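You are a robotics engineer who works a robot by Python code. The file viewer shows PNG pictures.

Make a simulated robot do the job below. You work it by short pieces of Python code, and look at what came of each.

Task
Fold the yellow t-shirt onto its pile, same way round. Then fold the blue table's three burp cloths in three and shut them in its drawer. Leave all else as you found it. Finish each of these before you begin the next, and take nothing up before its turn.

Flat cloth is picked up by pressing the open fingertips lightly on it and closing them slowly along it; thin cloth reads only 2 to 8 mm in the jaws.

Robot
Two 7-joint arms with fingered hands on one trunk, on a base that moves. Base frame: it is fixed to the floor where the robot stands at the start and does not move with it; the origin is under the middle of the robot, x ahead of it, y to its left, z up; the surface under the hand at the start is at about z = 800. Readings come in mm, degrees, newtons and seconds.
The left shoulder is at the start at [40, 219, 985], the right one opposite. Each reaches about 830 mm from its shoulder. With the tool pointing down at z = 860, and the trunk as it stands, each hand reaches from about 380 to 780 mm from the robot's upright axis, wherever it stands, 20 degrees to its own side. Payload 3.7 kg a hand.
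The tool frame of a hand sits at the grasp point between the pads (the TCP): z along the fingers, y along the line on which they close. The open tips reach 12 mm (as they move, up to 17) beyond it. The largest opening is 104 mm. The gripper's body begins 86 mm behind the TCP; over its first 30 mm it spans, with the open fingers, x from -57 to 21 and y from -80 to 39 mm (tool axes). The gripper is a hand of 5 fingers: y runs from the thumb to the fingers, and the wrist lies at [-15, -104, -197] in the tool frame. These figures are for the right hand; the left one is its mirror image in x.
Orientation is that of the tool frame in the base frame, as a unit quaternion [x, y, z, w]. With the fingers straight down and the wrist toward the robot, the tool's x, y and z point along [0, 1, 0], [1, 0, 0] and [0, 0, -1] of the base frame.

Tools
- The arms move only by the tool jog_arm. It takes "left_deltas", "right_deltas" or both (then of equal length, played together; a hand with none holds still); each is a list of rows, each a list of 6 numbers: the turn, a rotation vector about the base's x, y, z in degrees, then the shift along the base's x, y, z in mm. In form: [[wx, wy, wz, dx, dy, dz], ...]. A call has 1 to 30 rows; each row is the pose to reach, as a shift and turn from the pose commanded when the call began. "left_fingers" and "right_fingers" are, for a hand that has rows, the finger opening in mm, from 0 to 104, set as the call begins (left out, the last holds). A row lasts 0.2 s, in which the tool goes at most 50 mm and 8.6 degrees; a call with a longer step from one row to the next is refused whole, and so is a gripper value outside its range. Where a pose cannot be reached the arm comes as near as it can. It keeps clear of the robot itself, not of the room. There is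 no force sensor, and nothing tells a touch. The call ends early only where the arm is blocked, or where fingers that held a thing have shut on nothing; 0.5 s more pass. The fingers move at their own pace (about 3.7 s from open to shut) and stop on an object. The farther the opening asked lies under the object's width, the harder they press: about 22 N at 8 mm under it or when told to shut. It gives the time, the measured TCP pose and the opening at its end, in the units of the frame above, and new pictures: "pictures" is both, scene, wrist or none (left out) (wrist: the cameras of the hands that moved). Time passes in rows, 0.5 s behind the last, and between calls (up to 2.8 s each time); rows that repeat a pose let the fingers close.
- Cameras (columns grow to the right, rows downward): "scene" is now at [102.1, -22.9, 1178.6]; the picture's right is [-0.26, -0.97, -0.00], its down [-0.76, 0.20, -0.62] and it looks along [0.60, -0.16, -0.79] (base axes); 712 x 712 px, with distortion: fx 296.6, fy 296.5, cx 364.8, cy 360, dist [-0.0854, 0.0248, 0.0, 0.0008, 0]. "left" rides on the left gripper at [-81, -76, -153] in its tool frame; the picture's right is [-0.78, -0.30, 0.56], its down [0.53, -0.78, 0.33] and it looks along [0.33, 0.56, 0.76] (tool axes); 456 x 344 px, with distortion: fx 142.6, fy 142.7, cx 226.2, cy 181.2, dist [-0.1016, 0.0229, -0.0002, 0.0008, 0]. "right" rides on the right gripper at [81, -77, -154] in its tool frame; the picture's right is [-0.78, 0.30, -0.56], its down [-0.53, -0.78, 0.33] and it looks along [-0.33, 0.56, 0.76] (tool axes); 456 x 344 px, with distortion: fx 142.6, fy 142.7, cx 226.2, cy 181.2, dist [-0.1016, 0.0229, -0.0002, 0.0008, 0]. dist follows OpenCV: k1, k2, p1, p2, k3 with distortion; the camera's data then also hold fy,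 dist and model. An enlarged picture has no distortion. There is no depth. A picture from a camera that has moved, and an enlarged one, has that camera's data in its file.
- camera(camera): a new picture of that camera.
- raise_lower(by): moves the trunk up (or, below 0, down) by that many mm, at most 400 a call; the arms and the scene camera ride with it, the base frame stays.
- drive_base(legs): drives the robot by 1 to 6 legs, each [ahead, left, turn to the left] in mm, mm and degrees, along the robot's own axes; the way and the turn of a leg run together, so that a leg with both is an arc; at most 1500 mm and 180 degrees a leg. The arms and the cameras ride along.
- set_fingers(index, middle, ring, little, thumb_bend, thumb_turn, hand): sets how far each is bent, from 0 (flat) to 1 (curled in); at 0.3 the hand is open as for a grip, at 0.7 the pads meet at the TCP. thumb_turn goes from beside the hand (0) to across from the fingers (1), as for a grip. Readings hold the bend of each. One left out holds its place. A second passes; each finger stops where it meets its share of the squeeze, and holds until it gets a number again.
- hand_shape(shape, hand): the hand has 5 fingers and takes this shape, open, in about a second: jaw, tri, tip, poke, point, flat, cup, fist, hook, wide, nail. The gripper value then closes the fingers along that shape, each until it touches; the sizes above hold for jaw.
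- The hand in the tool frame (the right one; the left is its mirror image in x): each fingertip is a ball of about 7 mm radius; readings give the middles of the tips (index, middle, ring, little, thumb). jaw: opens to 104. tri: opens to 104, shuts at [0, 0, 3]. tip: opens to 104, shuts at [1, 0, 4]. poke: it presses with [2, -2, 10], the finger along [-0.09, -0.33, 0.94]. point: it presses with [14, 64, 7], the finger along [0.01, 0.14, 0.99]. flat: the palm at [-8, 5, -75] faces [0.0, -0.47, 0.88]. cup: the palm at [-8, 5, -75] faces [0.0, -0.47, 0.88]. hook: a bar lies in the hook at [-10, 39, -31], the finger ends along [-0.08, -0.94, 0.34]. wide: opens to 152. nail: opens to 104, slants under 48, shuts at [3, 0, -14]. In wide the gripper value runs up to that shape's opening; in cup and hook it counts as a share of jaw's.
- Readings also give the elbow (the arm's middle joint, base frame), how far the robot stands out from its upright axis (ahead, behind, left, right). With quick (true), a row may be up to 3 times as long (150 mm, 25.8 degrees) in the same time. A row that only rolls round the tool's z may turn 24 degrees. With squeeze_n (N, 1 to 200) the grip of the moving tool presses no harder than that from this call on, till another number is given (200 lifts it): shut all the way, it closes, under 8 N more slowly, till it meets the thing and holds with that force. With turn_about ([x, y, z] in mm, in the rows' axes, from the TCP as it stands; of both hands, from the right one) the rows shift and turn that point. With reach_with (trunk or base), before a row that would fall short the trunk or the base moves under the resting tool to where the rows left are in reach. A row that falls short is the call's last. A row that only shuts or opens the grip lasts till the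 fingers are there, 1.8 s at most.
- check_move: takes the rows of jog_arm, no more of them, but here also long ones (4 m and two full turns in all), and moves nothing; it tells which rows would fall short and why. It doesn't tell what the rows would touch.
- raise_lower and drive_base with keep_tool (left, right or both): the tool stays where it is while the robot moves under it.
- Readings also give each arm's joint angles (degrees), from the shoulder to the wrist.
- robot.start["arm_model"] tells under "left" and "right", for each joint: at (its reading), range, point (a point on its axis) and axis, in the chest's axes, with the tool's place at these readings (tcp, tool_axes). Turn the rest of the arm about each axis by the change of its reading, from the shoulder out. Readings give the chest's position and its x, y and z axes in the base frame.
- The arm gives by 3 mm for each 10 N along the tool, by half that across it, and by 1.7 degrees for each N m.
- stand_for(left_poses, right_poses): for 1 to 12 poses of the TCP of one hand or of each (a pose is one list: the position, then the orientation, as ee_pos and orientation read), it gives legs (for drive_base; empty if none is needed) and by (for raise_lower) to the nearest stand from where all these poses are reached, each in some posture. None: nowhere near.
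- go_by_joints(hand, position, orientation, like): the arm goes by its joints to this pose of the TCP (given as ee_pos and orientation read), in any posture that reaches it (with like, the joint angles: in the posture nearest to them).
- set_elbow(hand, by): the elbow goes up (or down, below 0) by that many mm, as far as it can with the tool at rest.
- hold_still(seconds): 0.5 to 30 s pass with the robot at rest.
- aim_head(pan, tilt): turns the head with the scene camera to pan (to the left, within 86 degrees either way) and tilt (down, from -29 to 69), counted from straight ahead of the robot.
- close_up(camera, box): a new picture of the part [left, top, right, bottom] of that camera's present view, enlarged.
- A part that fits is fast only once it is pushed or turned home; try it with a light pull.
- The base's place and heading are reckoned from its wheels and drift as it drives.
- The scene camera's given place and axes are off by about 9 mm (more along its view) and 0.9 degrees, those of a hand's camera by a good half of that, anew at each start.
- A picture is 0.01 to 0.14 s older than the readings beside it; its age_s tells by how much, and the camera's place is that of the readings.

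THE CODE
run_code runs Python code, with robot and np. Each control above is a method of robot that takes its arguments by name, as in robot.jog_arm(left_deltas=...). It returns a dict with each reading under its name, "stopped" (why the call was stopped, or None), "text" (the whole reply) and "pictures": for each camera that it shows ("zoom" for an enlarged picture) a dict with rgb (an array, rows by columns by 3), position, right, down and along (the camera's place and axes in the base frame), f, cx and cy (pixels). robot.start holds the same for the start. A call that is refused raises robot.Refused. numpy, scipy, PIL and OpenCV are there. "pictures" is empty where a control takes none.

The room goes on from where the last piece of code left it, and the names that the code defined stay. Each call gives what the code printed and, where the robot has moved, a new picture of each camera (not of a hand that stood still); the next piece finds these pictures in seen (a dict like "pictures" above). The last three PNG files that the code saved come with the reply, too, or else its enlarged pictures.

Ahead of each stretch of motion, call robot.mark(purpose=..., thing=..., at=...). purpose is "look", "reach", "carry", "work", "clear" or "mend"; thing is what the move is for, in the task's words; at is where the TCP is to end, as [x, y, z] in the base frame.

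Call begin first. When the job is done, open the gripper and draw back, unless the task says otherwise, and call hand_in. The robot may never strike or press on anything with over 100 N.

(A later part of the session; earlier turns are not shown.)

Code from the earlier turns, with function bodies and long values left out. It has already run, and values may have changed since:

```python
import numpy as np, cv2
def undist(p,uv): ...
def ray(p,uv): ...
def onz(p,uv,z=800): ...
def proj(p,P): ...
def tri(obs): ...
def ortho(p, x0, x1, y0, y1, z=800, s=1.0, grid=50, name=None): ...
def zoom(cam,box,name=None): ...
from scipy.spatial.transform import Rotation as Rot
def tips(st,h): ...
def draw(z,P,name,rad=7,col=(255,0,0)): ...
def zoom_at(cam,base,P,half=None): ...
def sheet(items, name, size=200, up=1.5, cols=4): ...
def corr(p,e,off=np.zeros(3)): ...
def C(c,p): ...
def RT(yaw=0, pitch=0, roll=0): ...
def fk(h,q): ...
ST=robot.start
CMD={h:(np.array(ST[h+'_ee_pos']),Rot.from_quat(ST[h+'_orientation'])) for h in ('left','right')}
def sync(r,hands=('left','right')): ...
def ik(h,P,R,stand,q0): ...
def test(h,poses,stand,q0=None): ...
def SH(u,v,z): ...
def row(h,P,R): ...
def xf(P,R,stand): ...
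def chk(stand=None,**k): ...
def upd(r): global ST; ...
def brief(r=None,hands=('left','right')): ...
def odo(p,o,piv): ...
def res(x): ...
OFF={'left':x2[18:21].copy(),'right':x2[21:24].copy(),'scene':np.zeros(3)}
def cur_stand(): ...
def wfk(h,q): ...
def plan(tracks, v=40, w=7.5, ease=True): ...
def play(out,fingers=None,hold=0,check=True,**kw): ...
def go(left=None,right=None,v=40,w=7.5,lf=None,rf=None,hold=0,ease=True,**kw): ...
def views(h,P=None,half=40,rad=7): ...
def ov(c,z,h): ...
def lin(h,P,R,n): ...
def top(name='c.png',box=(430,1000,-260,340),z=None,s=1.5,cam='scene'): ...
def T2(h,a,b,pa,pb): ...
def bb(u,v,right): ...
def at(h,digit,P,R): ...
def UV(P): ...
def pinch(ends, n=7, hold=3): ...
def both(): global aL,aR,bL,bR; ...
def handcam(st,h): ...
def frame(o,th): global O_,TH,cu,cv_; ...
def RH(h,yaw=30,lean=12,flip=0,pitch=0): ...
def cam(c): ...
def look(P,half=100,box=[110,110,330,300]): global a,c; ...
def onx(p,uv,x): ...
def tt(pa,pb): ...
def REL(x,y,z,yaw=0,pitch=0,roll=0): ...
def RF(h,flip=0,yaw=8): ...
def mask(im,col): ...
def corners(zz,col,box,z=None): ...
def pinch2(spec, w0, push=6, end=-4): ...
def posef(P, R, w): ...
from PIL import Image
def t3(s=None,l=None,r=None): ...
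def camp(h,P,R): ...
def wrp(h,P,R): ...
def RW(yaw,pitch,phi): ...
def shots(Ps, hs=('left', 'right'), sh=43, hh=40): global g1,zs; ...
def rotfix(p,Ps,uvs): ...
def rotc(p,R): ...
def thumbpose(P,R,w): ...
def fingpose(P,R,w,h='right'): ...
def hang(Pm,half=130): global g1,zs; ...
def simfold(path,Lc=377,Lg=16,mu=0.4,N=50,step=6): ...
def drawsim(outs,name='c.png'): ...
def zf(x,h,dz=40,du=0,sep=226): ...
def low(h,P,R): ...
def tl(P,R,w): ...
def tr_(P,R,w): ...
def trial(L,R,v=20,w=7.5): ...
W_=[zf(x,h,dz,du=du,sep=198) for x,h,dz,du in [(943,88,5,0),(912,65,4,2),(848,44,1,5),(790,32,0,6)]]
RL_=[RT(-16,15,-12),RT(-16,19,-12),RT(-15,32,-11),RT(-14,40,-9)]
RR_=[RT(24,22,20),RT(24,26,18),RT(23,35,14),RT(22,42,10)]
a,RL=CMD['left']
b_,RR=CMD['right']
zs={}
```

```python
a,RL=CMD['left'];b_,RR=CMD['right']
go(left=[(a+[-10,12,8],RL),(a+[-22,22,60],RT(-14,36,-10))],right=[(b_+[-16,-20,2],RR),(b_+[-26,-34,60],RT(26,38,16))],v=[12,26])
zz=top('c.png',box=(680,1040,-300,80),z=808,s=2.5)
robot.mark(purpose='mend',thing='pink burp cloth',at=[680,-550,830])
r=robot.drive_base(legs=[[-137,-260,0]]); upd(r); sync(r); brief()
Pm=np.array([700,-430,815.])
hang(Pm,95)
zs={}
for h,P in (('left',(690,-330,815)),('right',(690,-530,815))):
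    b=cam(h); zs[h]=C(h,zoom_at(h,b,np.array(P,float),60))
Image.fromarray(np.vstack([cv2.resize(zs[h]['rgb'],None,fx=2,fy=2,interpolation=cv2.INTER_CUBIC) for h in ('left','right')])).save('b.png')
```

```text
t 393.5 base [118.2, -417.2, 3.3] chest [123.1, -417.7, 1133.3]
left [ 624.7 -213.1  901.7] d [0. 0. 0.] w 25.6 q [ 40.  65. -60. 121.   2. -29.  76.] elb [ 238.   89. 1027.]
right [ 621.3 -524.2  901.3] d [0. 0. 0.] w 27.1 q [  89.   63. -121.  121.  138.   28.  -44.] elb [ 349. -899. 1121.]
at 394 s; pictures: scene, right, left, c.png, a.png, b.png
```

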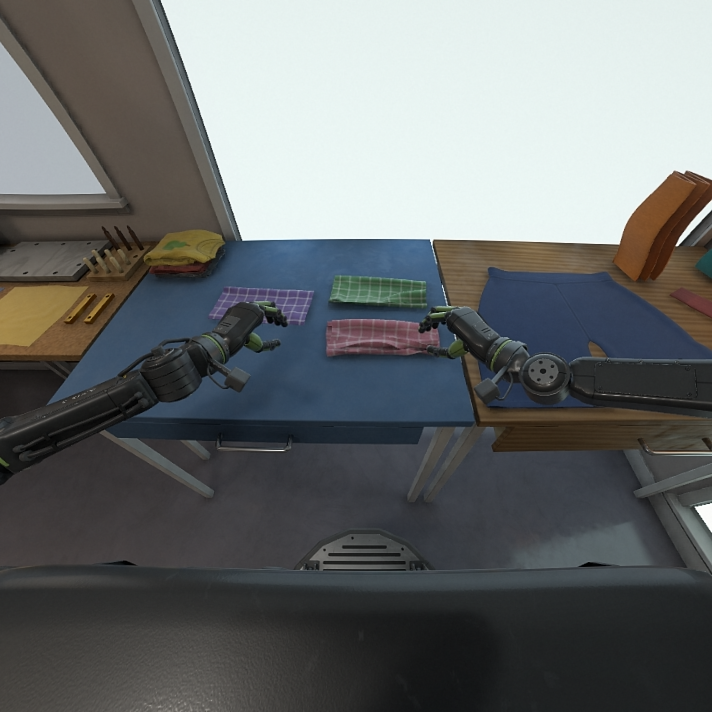

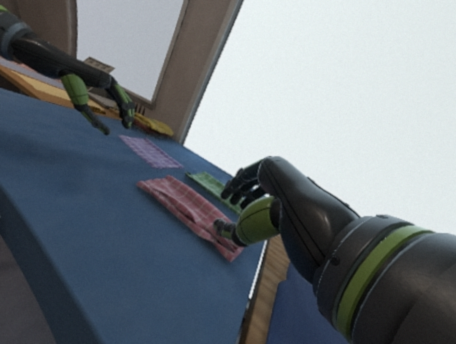

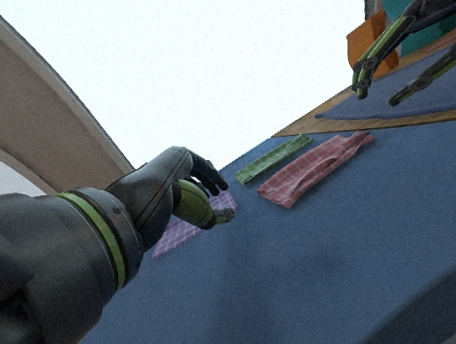

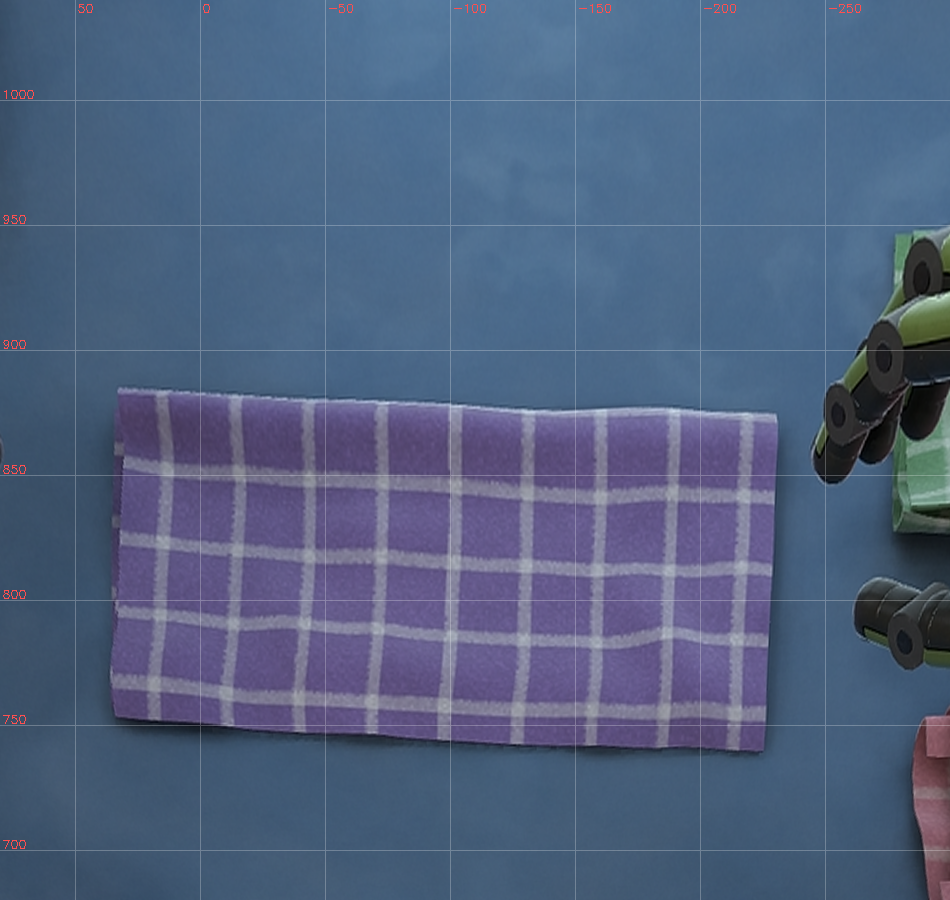

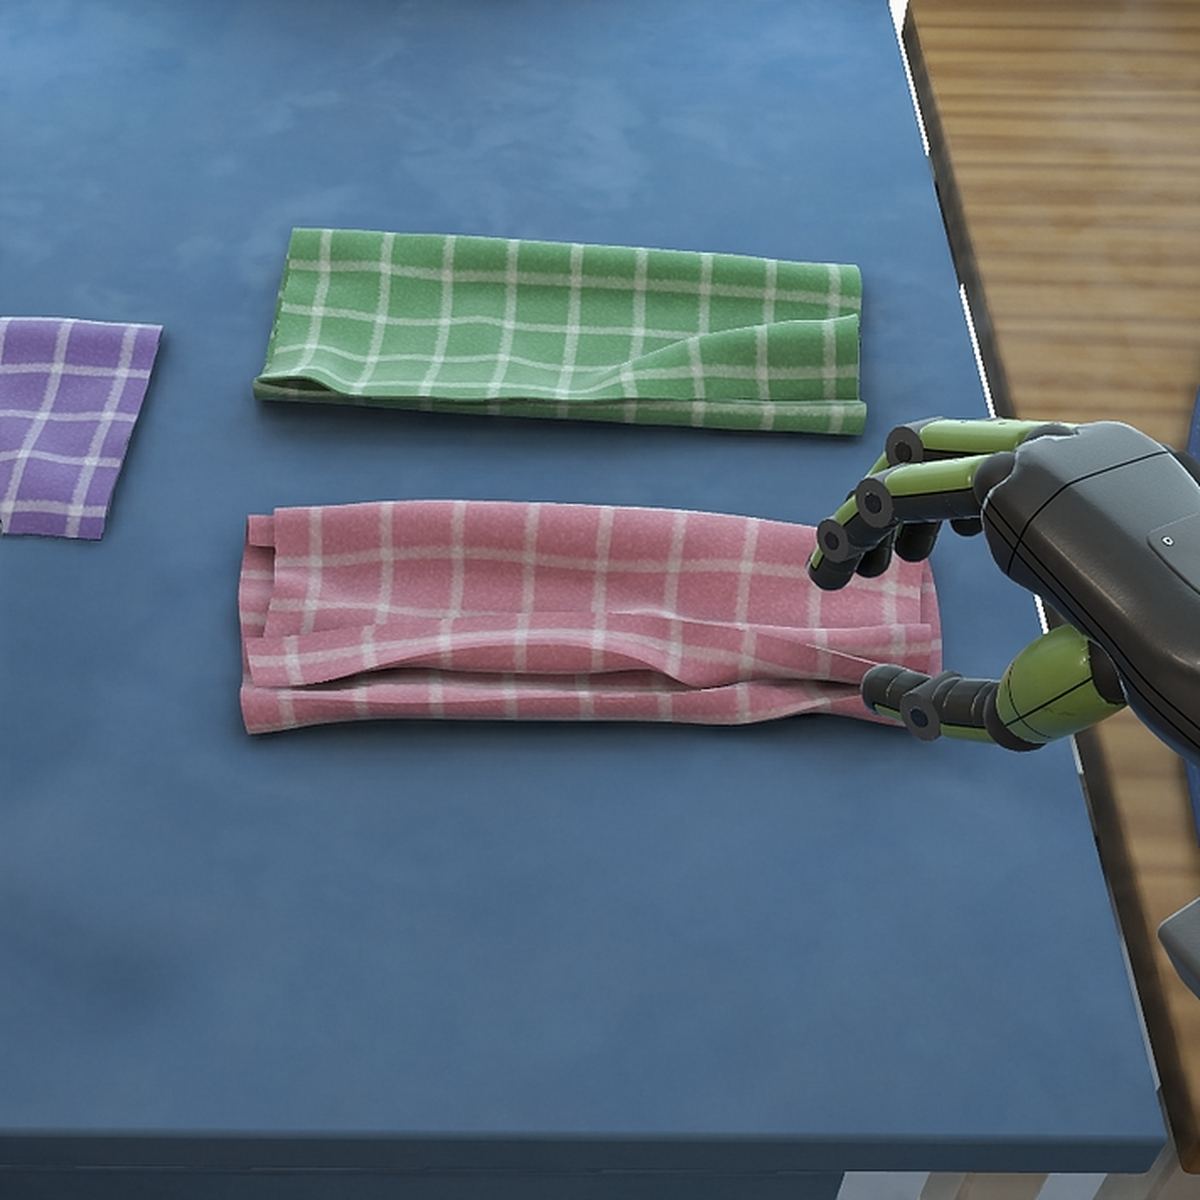

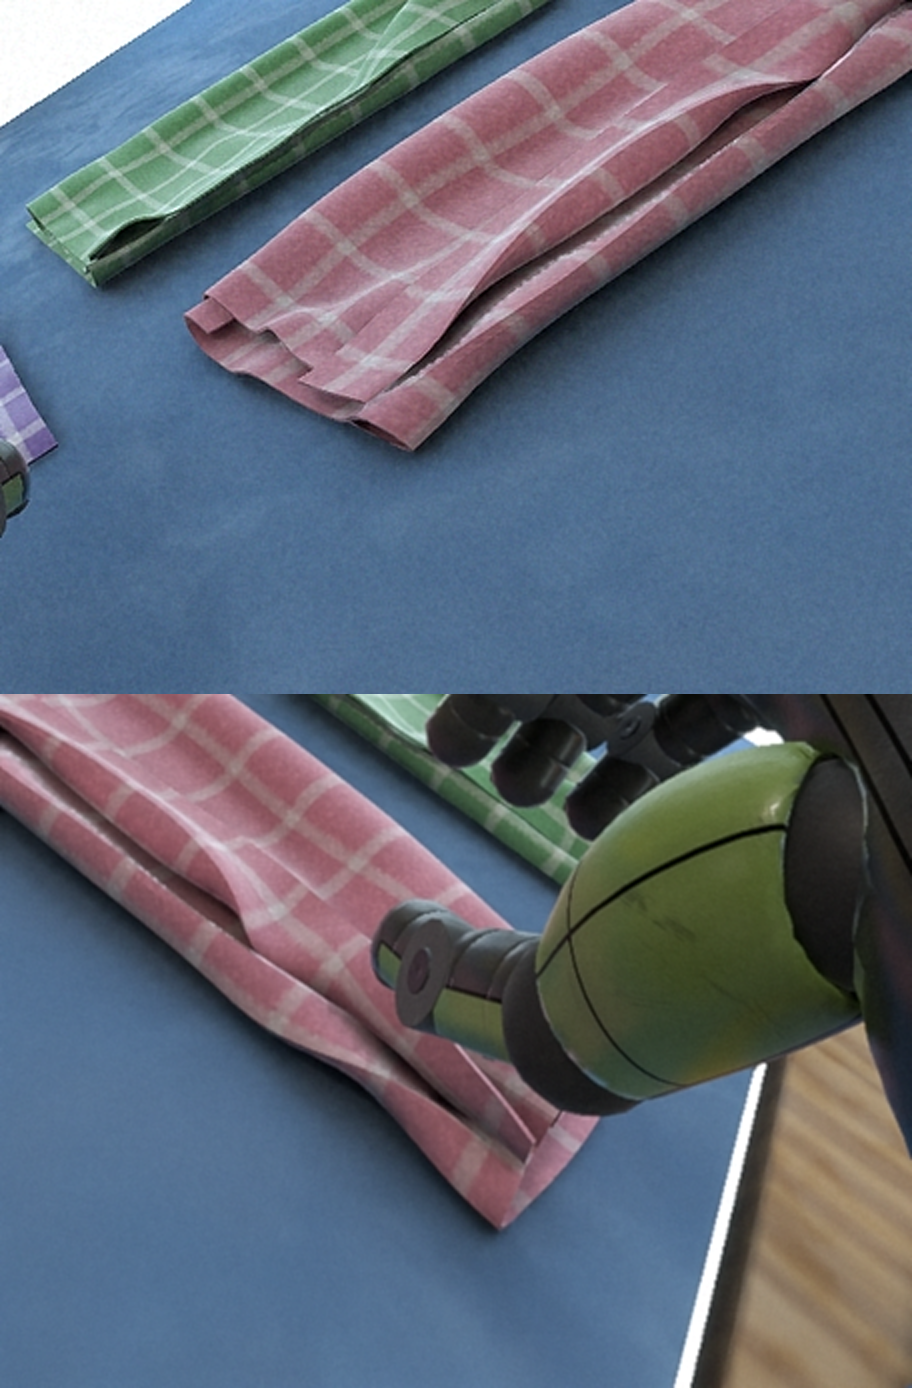

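```python
Pm=np.array([675,-540,818.])
hang(Pm,45)
zs={}
for h in ('left','right'):
    b=cam(h); zs[h]=C(h,zoom_at(h,b,Pm,38))
Image.fromarray(np.vstack([cv2.resize(zs[h]['rgb'],None,fx=2,fy=2,interpolation=cv2.INTER_CUBIC) for h in ('left','right')])).save('b.png')
zz=top('c.png',box=(600,860,-620,-240),z=810,s=2.5)
```

```text
at 394 s; pictures: a.png, b.png, c.png
```

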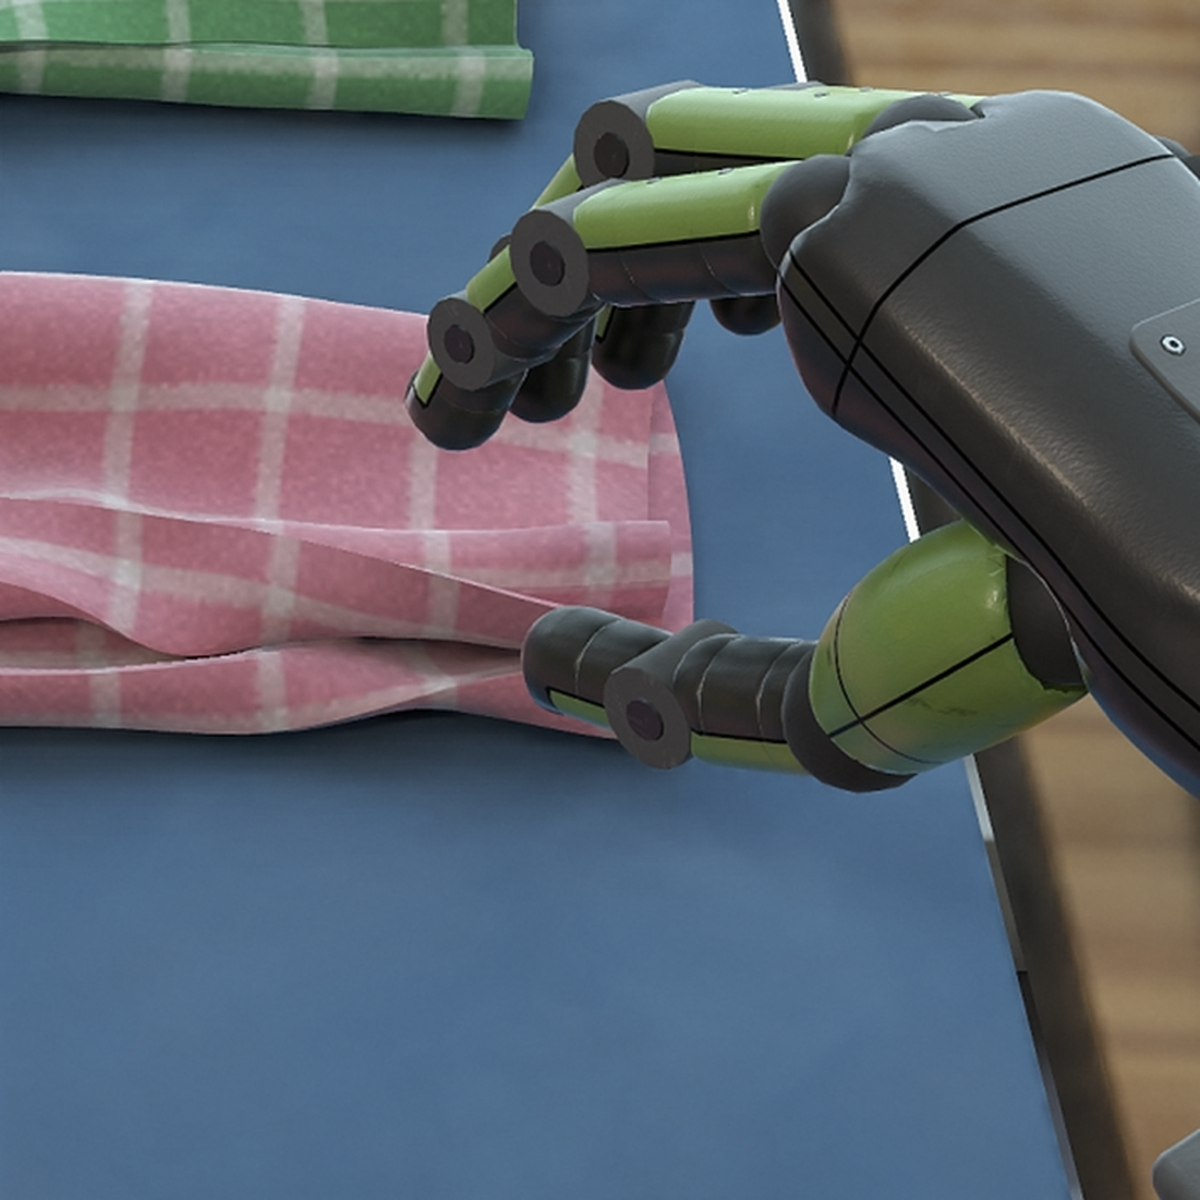

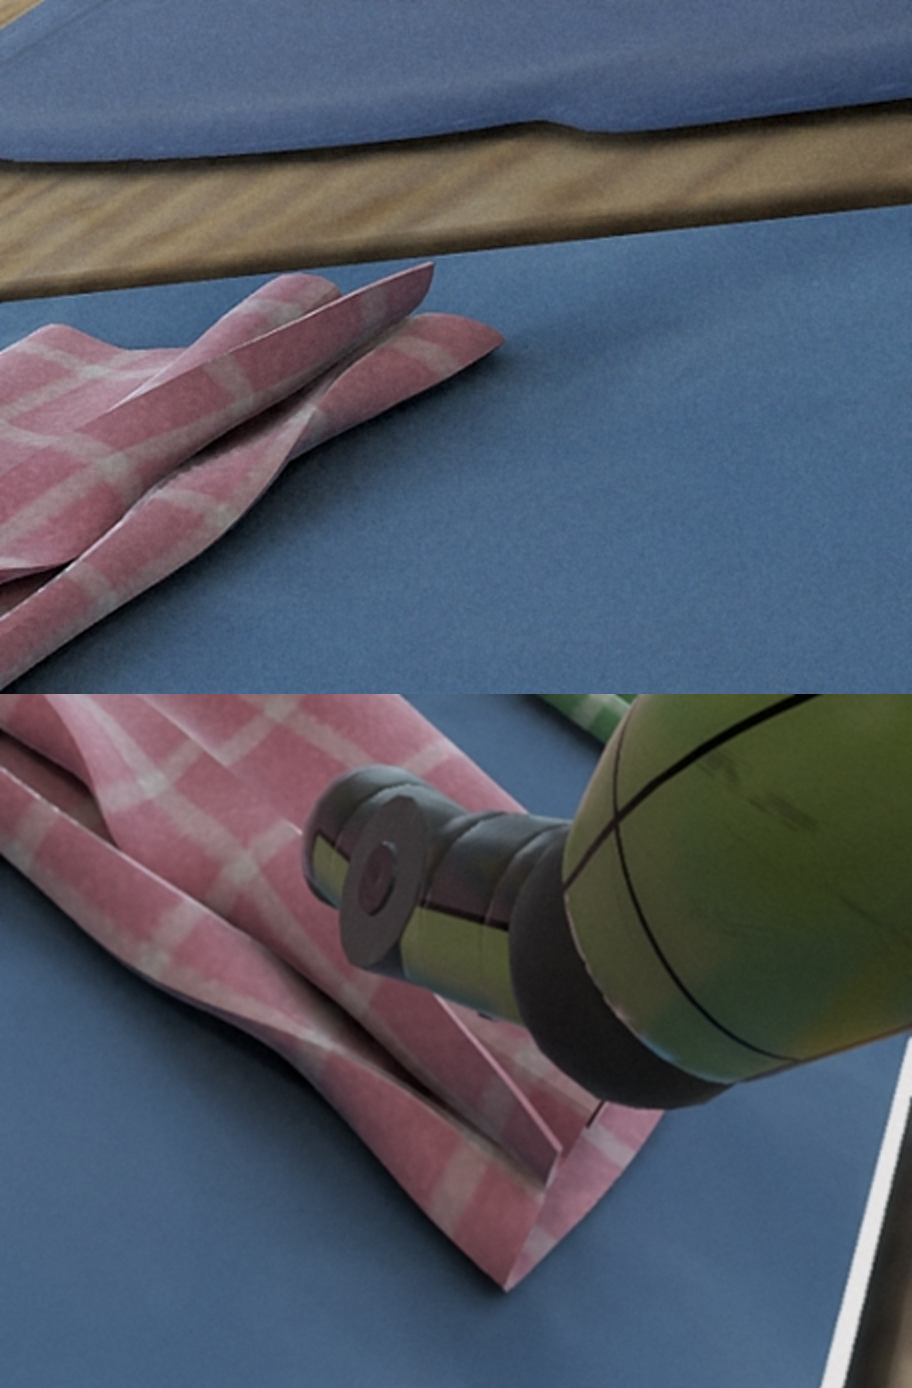

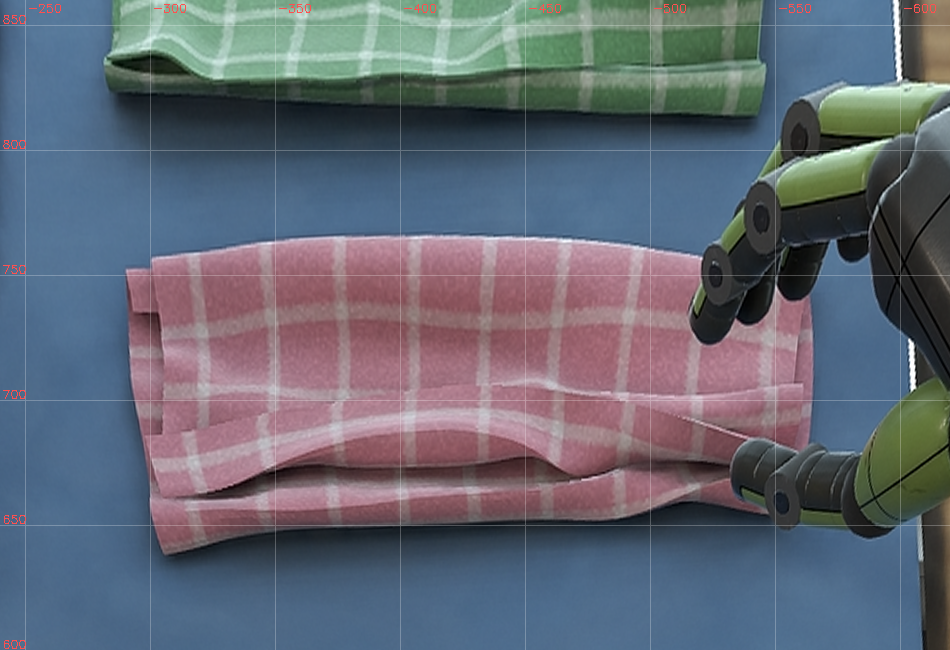

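```python
for n,a in dict(tip=dict(l=(435,263),r=(560,1148)),e1=dict(l=(385,281),r=(515,1093)),e2=dict(l=(215,362),s=(437,572)),e3=dict(l=(40,425),s=(285,535),r=(290,825)),c3=dict(l=(112,465),s=(280,600),r=(245,865)),
  pleat=dict(l=(295,273),s=(668,520)),foldR=dict(l=(505,343),r=(508,1290)),b1=dict(l=(412,315),r=(545,1185)),c2=dict(l=(238,405),s=(440,615)),f2=dict(l=(312,412),s=(438,685),r=(312,1047))).items(): print(n,*t3(**a))
```

```text
tip [ 676.2 -558.8  818.5] [1.2, 1.2]
e1 [ 677.5 -548.8  820.4] [1.4, 1.4]
e2 [ 683.1 -516.1  822.2] [2.2, 2.2]
e3 [ 695.1 -490.6  820.6] [4.3, 6.1, 2.0]
c3 [ 684.2 -490.   813.7] [3.3, 2.9, 0.7]
pleat [ 699.6 -558.7  819.3] [1.6, 1.6]
foldR [ 670.3 -563.8  797.4] [1.5, 1.5]
b1 [ 682.  -560.   806.8] [1.3, 1.3]
c2 [ 682.6 -518.2  811.2] [2.0, 2.0]
f2 [ 669.4 -518.4  808.1] [2.4, 3.2, 1.1]
at 394 s; pictures: none, as the robot has not moved
```

```python
Rp=RT(4,8,4); Pp=np.array([674,-541,838.])
L=[((625,-240,890),RT(-14,36,-8)),((622,-270,875),RT(-14,38,-6))]; R_=[((655,-538,880),RT(16,26,12)),(Pp,Rp)]
print(trial(L,R_)); test('right',R_,cur_stand())
```

```text
(7, 'right hand would fall short: row 4, 5, 6, 7 (row 4: joint 3, 5 at its end (1 is at the shoulder); short by 12.0 mm and 7.0 degrees; another posture of the arm reaches the')
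right [ 655 -538  880] [ 112.   44. -147.  117.  164.   39.  -40.] err 0.0 elbow [ 410. -833. 1207.]
right [ 674. -541.  838.] [ 103.   40. -147.  105.  164.   33.  -33.] err 95.9 elbow [ 431. -816. 1175.]
at 394 s; pictures: scene
```

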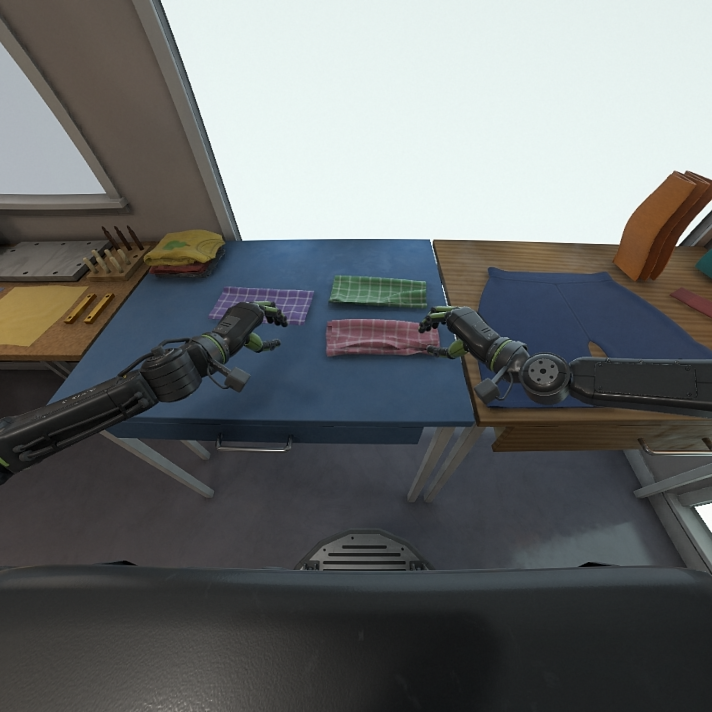

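```python
brief()
```

```text
t 393.5 base [118.2, -417.2, 3.3] chest [123.1, -417.7, 1133.3]
left [ 624.7 -213.1  901.7] d [0. 0. 0.] w 25.6 q [ 40.  65. -60. 121.   2. -29.  76.] elb [ 238.   89. 1027.]
right [ 621.3 -524.2  901.3] d [0. 0. 0.] w 27.1 q [  89.   63. -121.  121.  138.   28.  -44.] elb [ 349. -899. 1121.]
at 394 s; pictures: none, as the robot has not moved
```

```python
b=cam('scene'); Image.fromarray(b['rgb']).resize((1068,1068),Image.LANCZOS).save('c.png')
shots([700,-430,815],sh=170,hh=150)
print(OFF)
print(robot.start['arm_model']['right'])
```

```text
{'left': array([-1., -2.,  0.]), 'right': array([0., 5., 0.]), 'scene': array([0., 0., 0.])}
{'at': [53.6, 68.69, -32.05, 113.66, -114.23, 85.97, -146.2], 'range': [[-66.0, 170.0], [-23.0, 147.0], [-147.0, 147.0], [2.0, 144.0], [-164.0, 164.0], [-115.0, 115.0], [-172.0, 172.0]], 'point': [[38.5, -149.4, 0.8], [38.5, -217.9, 0.9], [66.4, -306.6, -19.5], [149.4, -509.7, -59.2], [228.2, -473.5, -18.5], [369.0, -363.8, 69.7], [402.1, -363.8, 25.8]], 'axis': [[0.0, -1.0, 0.0012], [-0.5922, -0.001, -0.8058], [0.2929, -0.9319, -0.2141], [-0.322, -0.307, 0.8956], [0.7071, 0.551, 0.4431], [-0.442, 0.8336, -0.3313], [0.6003, 0.0004, -0.7998]], 'slides': [False, False, False, False, False, False, False], 'tcp': [473.2, -348.6, -127.6], 'tool_axes': [[0.0036, 1.0, 0.0032], [1.0, -0.0036, -0.0019], [-0.0019, 0.0032, -1.0]]}
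at 394 s; pictures: c.png, a.png, b.png
```

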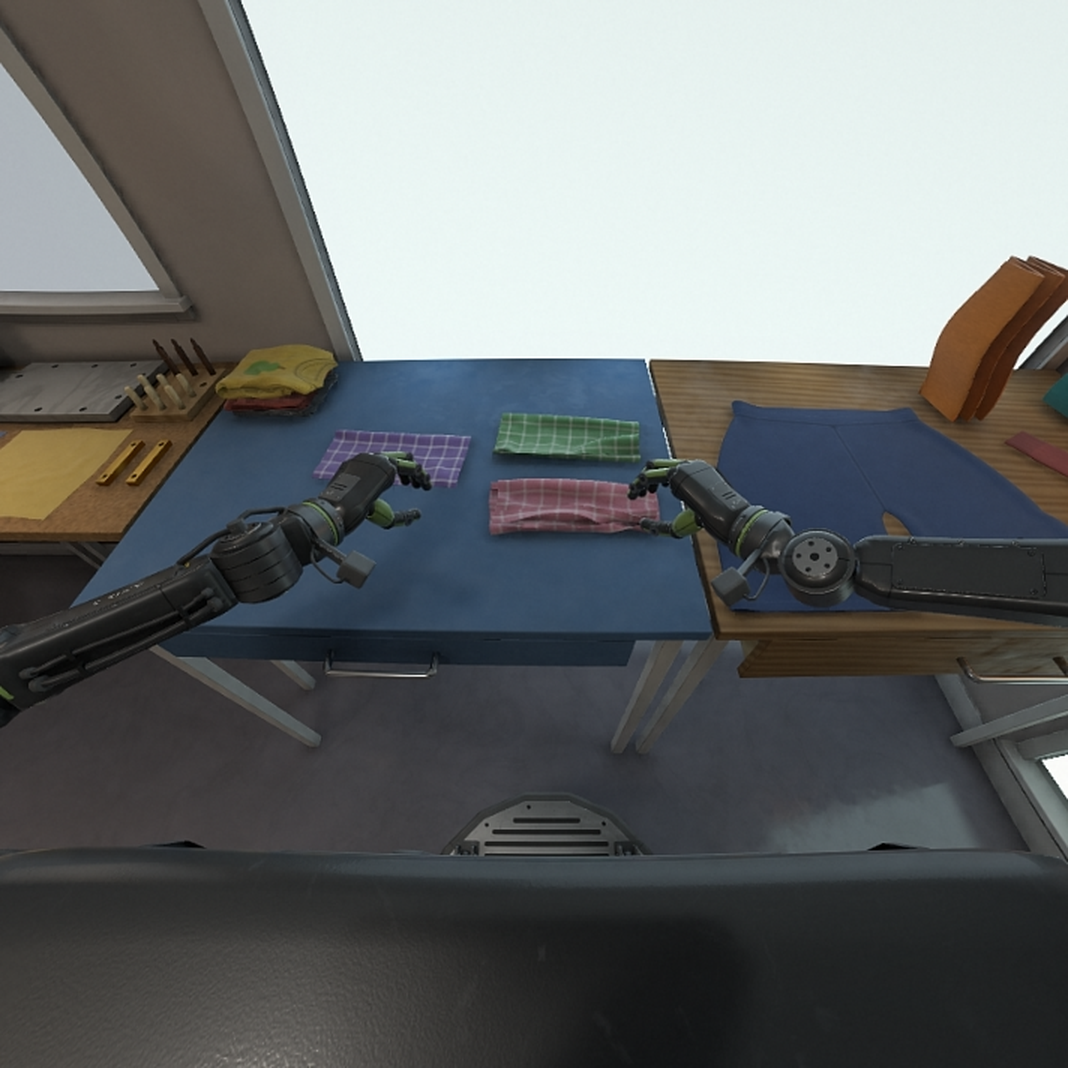

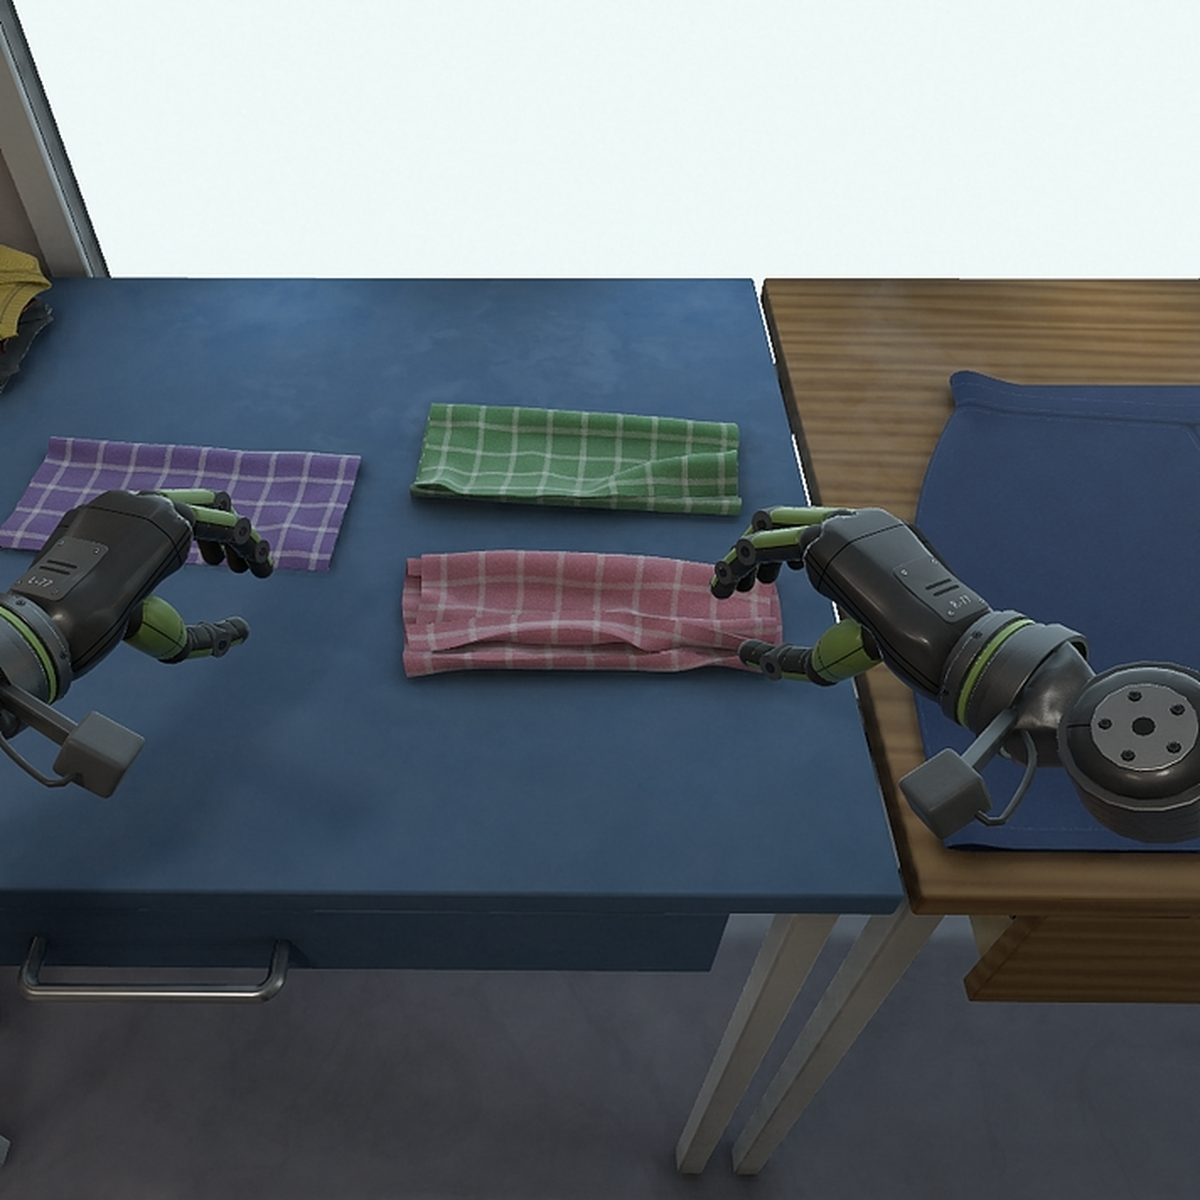

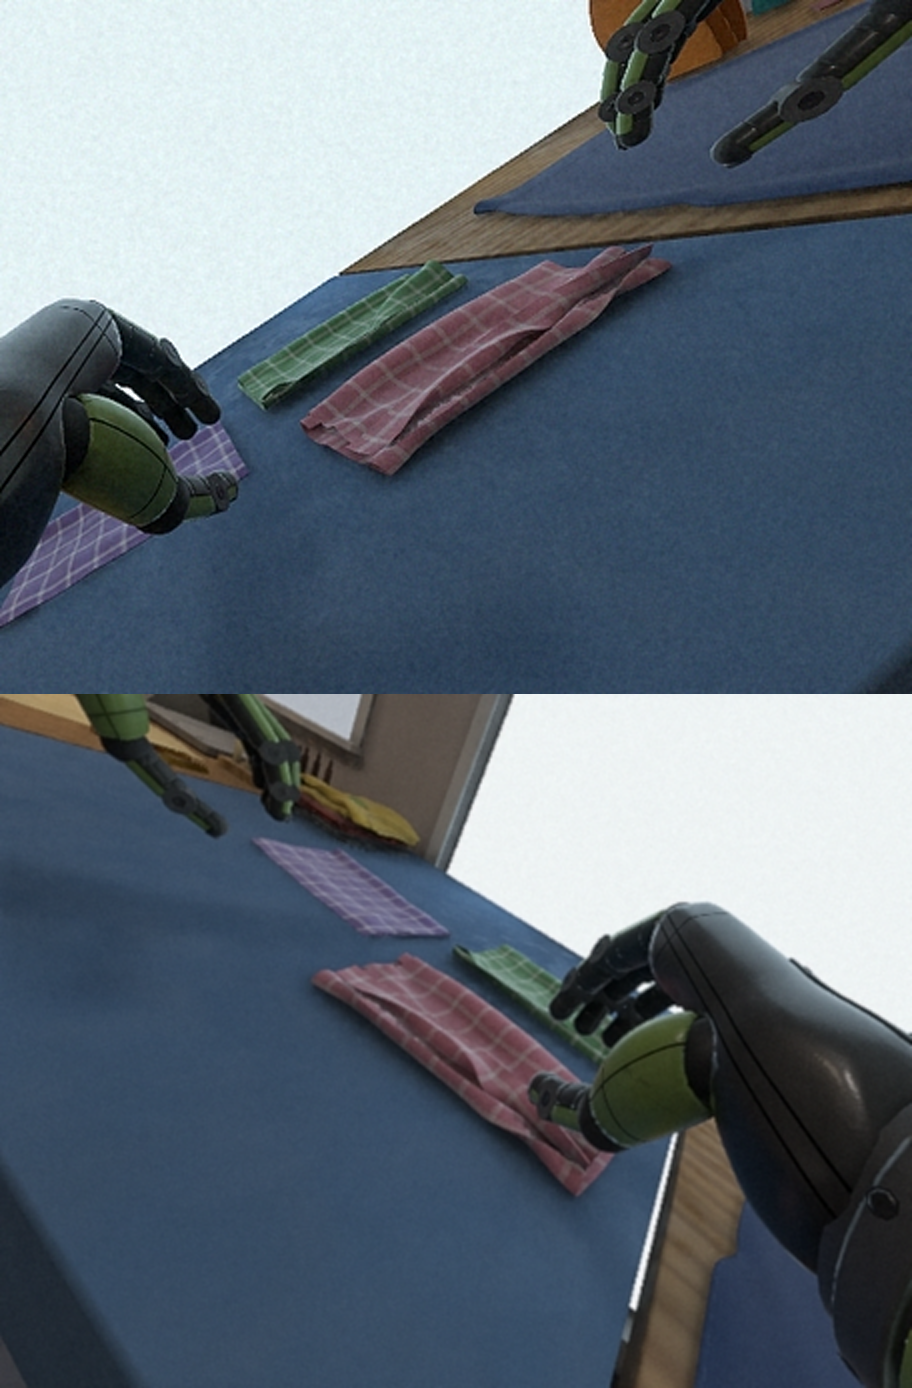

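```python
shots([700,-430,815],sh=62,hh=70)
st=cur_stand()
for q0 in [np.array(ST['right_joint angles']),np.array([80,45,-96,100,45,-58,63.]),np.array([40,65,-60,121,2,-29,76.])]:
    print('--')
    test('right',[([660,-541,880],RT(4,8,4)),([674,-541,820],RT(4,8,4)),([674,-541,900],RT(20,35,10)),([660,-541,1200],RT(25,32,20))],st,q0)
```

```text
--
right [ 660 -541  880] [ 107.   45. -147.  111.  164.   34.  -36.] err 110.9 elbow [ 413. -835. 1188.]
right [ 674 -541  820] [ 101.   39. -147.  103.  164.   34.  -32.] err 90.2 elbow [ 436. -810. 1166.]
right [ 674 -541  900] [  93.   57. -121.  115.  160.   34.  -59.] err 0.0 elbow [ 376. -878. 1133.]
right [ 660 -541 1200] [105.  62. -77. 107.  90. -42.  33.] err 0.0 elbow [ 349. -894. 1182.]
--
right [ 660 -541  880] [ 70.  48. -80. 113.  35. -69.  72.] err 0.0 elbow [ 402. -842. 1060.]
right [ 674 -541  820] [ 57.  44. -73. 106.  27. -65.  68.] err 0.0 elbow [ 391. -828. 1009.]
right [ 674 -541  900] [ 41.  56. -56. 115.  12. -32.  64.] err 0.0 elbow [ 320. -880.  997.]
right [ 660 -541 1200] [ 80.  54. -44. 107.  81. -58.  31.] err 0.0 elbow [ 383. -872. 1115.]
--
right [ 660 -541  880] [ 63.  46. -72. 113.  34. -72.  68.] err 0.0 elbow [ 396. -838. 1036.]
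right [ 674 -541  820] [ 55.  43. -70. 106.  27. -66.  66.] err 0.0 elbow [ 388. -826. 1000.]
right [ 674 -541  900] [ 39.  56. -55. 115.  13. -32.  62.] err 0.0 elbow [ 318. -879.  993.]
right [ 660 -541 1200] [ 80.  54. -43. 107.  80. -58.  31.] err 0.0 elbow [ 384. -871. 1114.]
at 394 s; pictures: a.png, b.png
```

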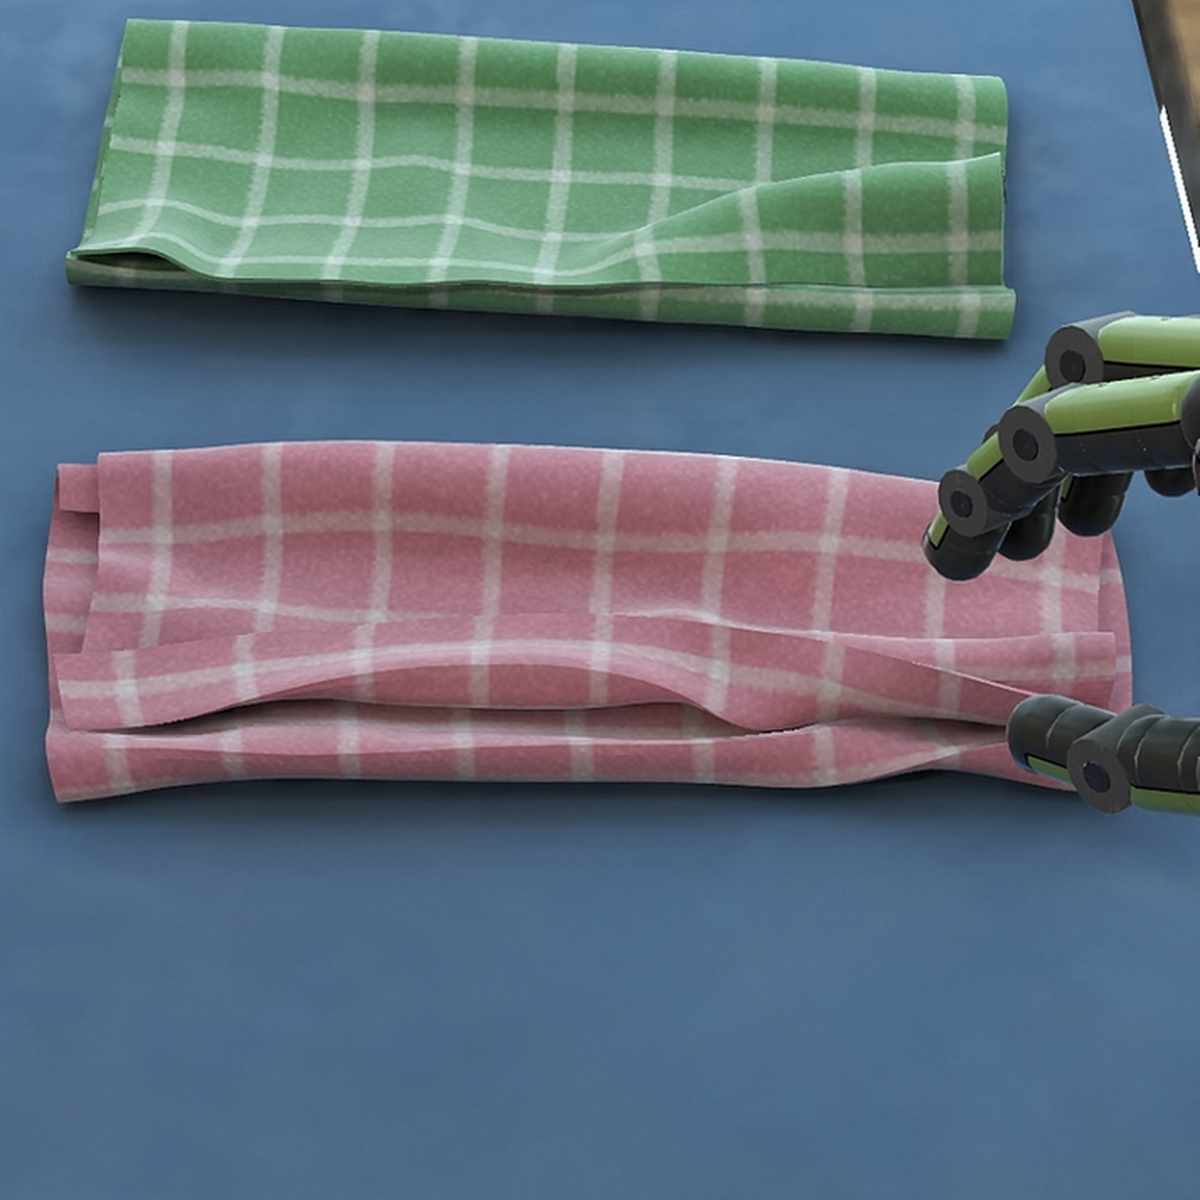

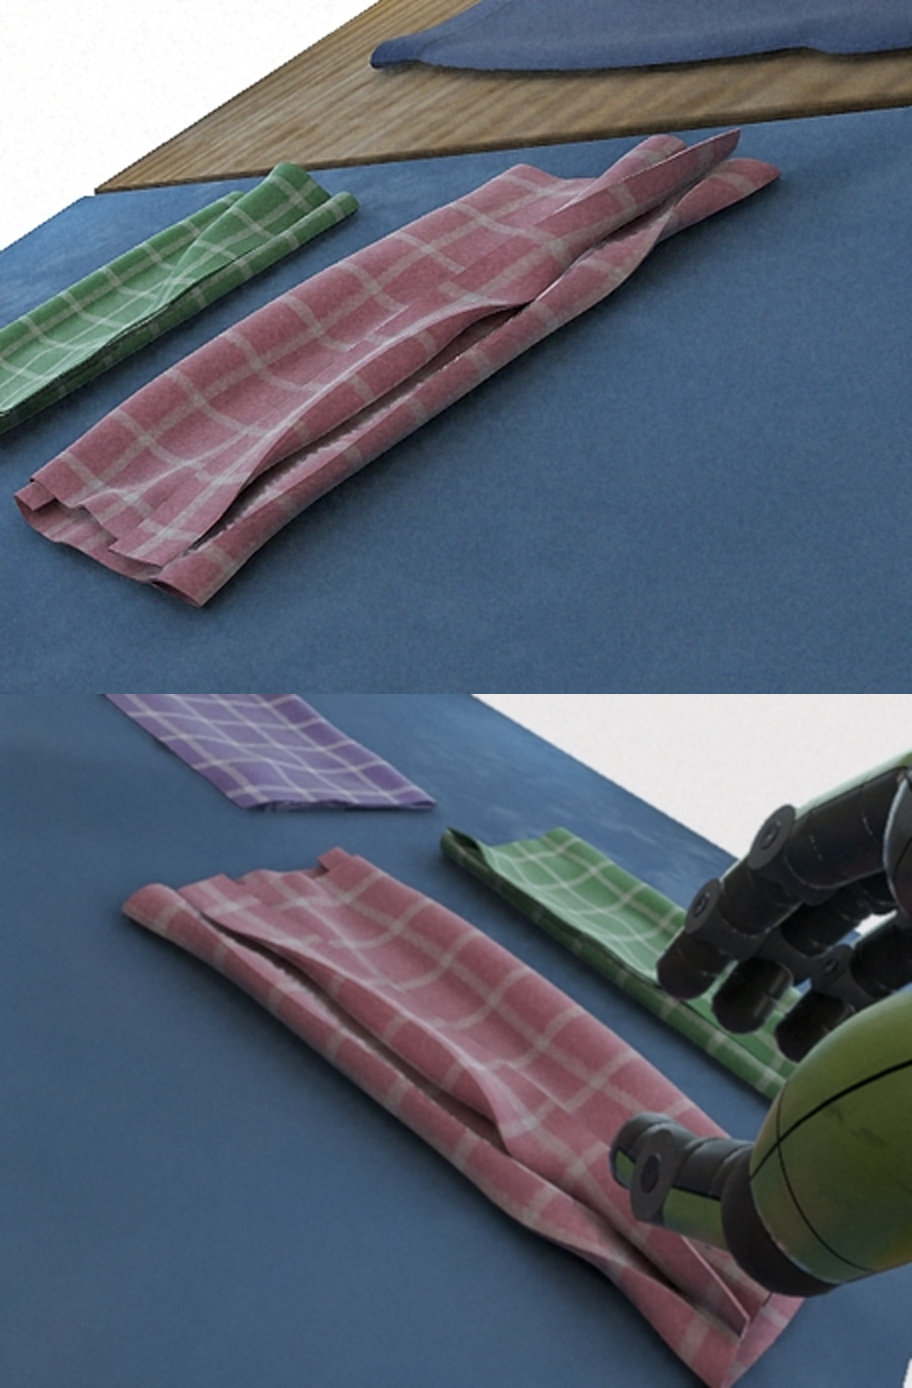

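```python
st=cur_stand()
def jpath(h,q0,q1,st,n=8):
    Rb=Rot.from_euler('z',st[2],degrees=True).as_matrix(); o=np.array([st[0],st[1],984+st[3]])
    for t in np.linspace(0,1,n+1):
        q=q0+(q1-q0)*t; p,M,pp=fk(h,q); P=Rb@p+o; R=Rot.from_matrix(Rb@M)
        print(round(t,2),P.round(0),'z-axis',R.apply([0,0,1]).round(2),'cam',camp(h,P,R).round(0),'elb',(Rb@pp[3]+o).round(0))
q0=np.array(ST['right_joint angles'])
q1,e,el=ik('right',[668,-541,880],RT(4,8,4),st,np.array([70,48,-80,113,35,-69,72.]));print(q1,e)
jpath('right',q0,q1,st)
```

```text
[ 67.5  46.5 -76.2 111.3  35.3 -69.6  69.2] 0.0009730532113640077
0.0 [ 620. -523.  903.] z-axis [ 0.4  0.5 -0.8] cam [ 456. -564.  989.] elb [ 349. -898. 1122.]
0.12 [ 590. -476.  913.] z-axis [ 0.2  0.6 -0.7] cam [ 444. -557. 1005.] elb [ 358. -891. 1115.]
0.25 [ 560. -450.  908.] z-axis [ 0.1  0.6 -0.8] cam [ 439. -550. 1016.] elb [ 367. -884. 1108.]
0.38 [ 541. -441.  894.] z-axis [-0.1  0.6 -0.8] cam [ 441. -541. 1021.] elb [ 375. -877. 1100.]
0.5 [ 539. -446.  877.] z-axis [-0.1  0.4 -0.9] cam [ 449. -528. 1023.] elb [ 382. -869. 1091.]
0.62 [ 555. -461.  862.] z-axis [-0.1  0.3 -0.9] cam [ 464. -511. 1021.] elb [ 388. -862. 1082.]
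0.75 [ 586. -482.  855.] z-axis [-0.1  0.2 -1. ] cam [ 489. -494. 1018.] elb [ 394. -854. 1072.]
0.88 [ 626. -508.  861.] z-axis [ 0.   0.1 -1. ] cam [ 523. -482. 1019.] elb [ 398. -846. 1061.]
1.0 [ 668. -541.  880.] z-axis [ 0.1  0.1 -1. ] cam [ 565. -478. 1027.] elb [ 402. -838. 1050.]
at 394 s; pictures: none, as the robot has not moved
```

```python
robot.mark(purpose='mend',thing='pink burp cloth',at=[674,-541,820])
R=RT(4,8,4)
r=upd(robot.go_by_joints(hand='right',position=[672,-541,872],orientation=list(R.as_quat()),like=[67,46,-76,111,35,-69,69]))
sync(r,['right']); brief()
print(r['text'][:300])
r=go(right=[([674,-541,842],R)],v=15,rf=12,hold=2)
brief(hands=['right']); print(tips(ST,'right').round(0))
shots([676,-540,825],sh=36,hh=38)
```

```text
t 396.5 base [118.1, -417.3, 3.3] chest [123.8, -416.9, 1133.6]
left [ 624.8 -212.1  901. ] d [ 0.1  1.  -0.7] w 25.6 q [ 40.  65. -60. 121.   2. -29.  76.] elb [ 238.   89. 1027.]
right [ 672.2 -540.9  871.8] d [0. 0. 0.] w 27.1 q [ 64.  46. -73. 110.  34. -70.  68.] elb [ 400. -836. 1037.]
time_s: 396.5
left_ee_pos: [624.8, -212.1, 901.0]
left_orientation: [0.762, 0.564, 0.123, 0.294]
left_grip_width: 25.6
left_shape: jaw
left_bend: [0.6, 0.6, 0.6, 0.6, 0.6, 1.0]
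left_fingertips: [[-5.9, 19.6, 3.7], [9.7, 19.8, 3.9], [28.4, 20.8, 0.1], [43.5, 22.5, -13.1], [0.1, -21.2, 3.3]]
left_join
t 397.8 base [118.1, -417.3, 3.3] chest [123.7, -416.9, 1133.6]
right [ 673.8 -541.1  841.9] d [-0.2 -0.1 -0.1] w 13.9 q [ 61.  45. -74. 108.  30. -67.  68.] elb [ 396. -833. 1024.]
[[ 682. -534.  841.]
 [ 688. -551.  840.]
 [ 690. -568.  842.]
 [ 691. -583.  853.]
 [ 666. -541.  840.]]
at 398 s; pictures: scene, right, a.png, b.png
```

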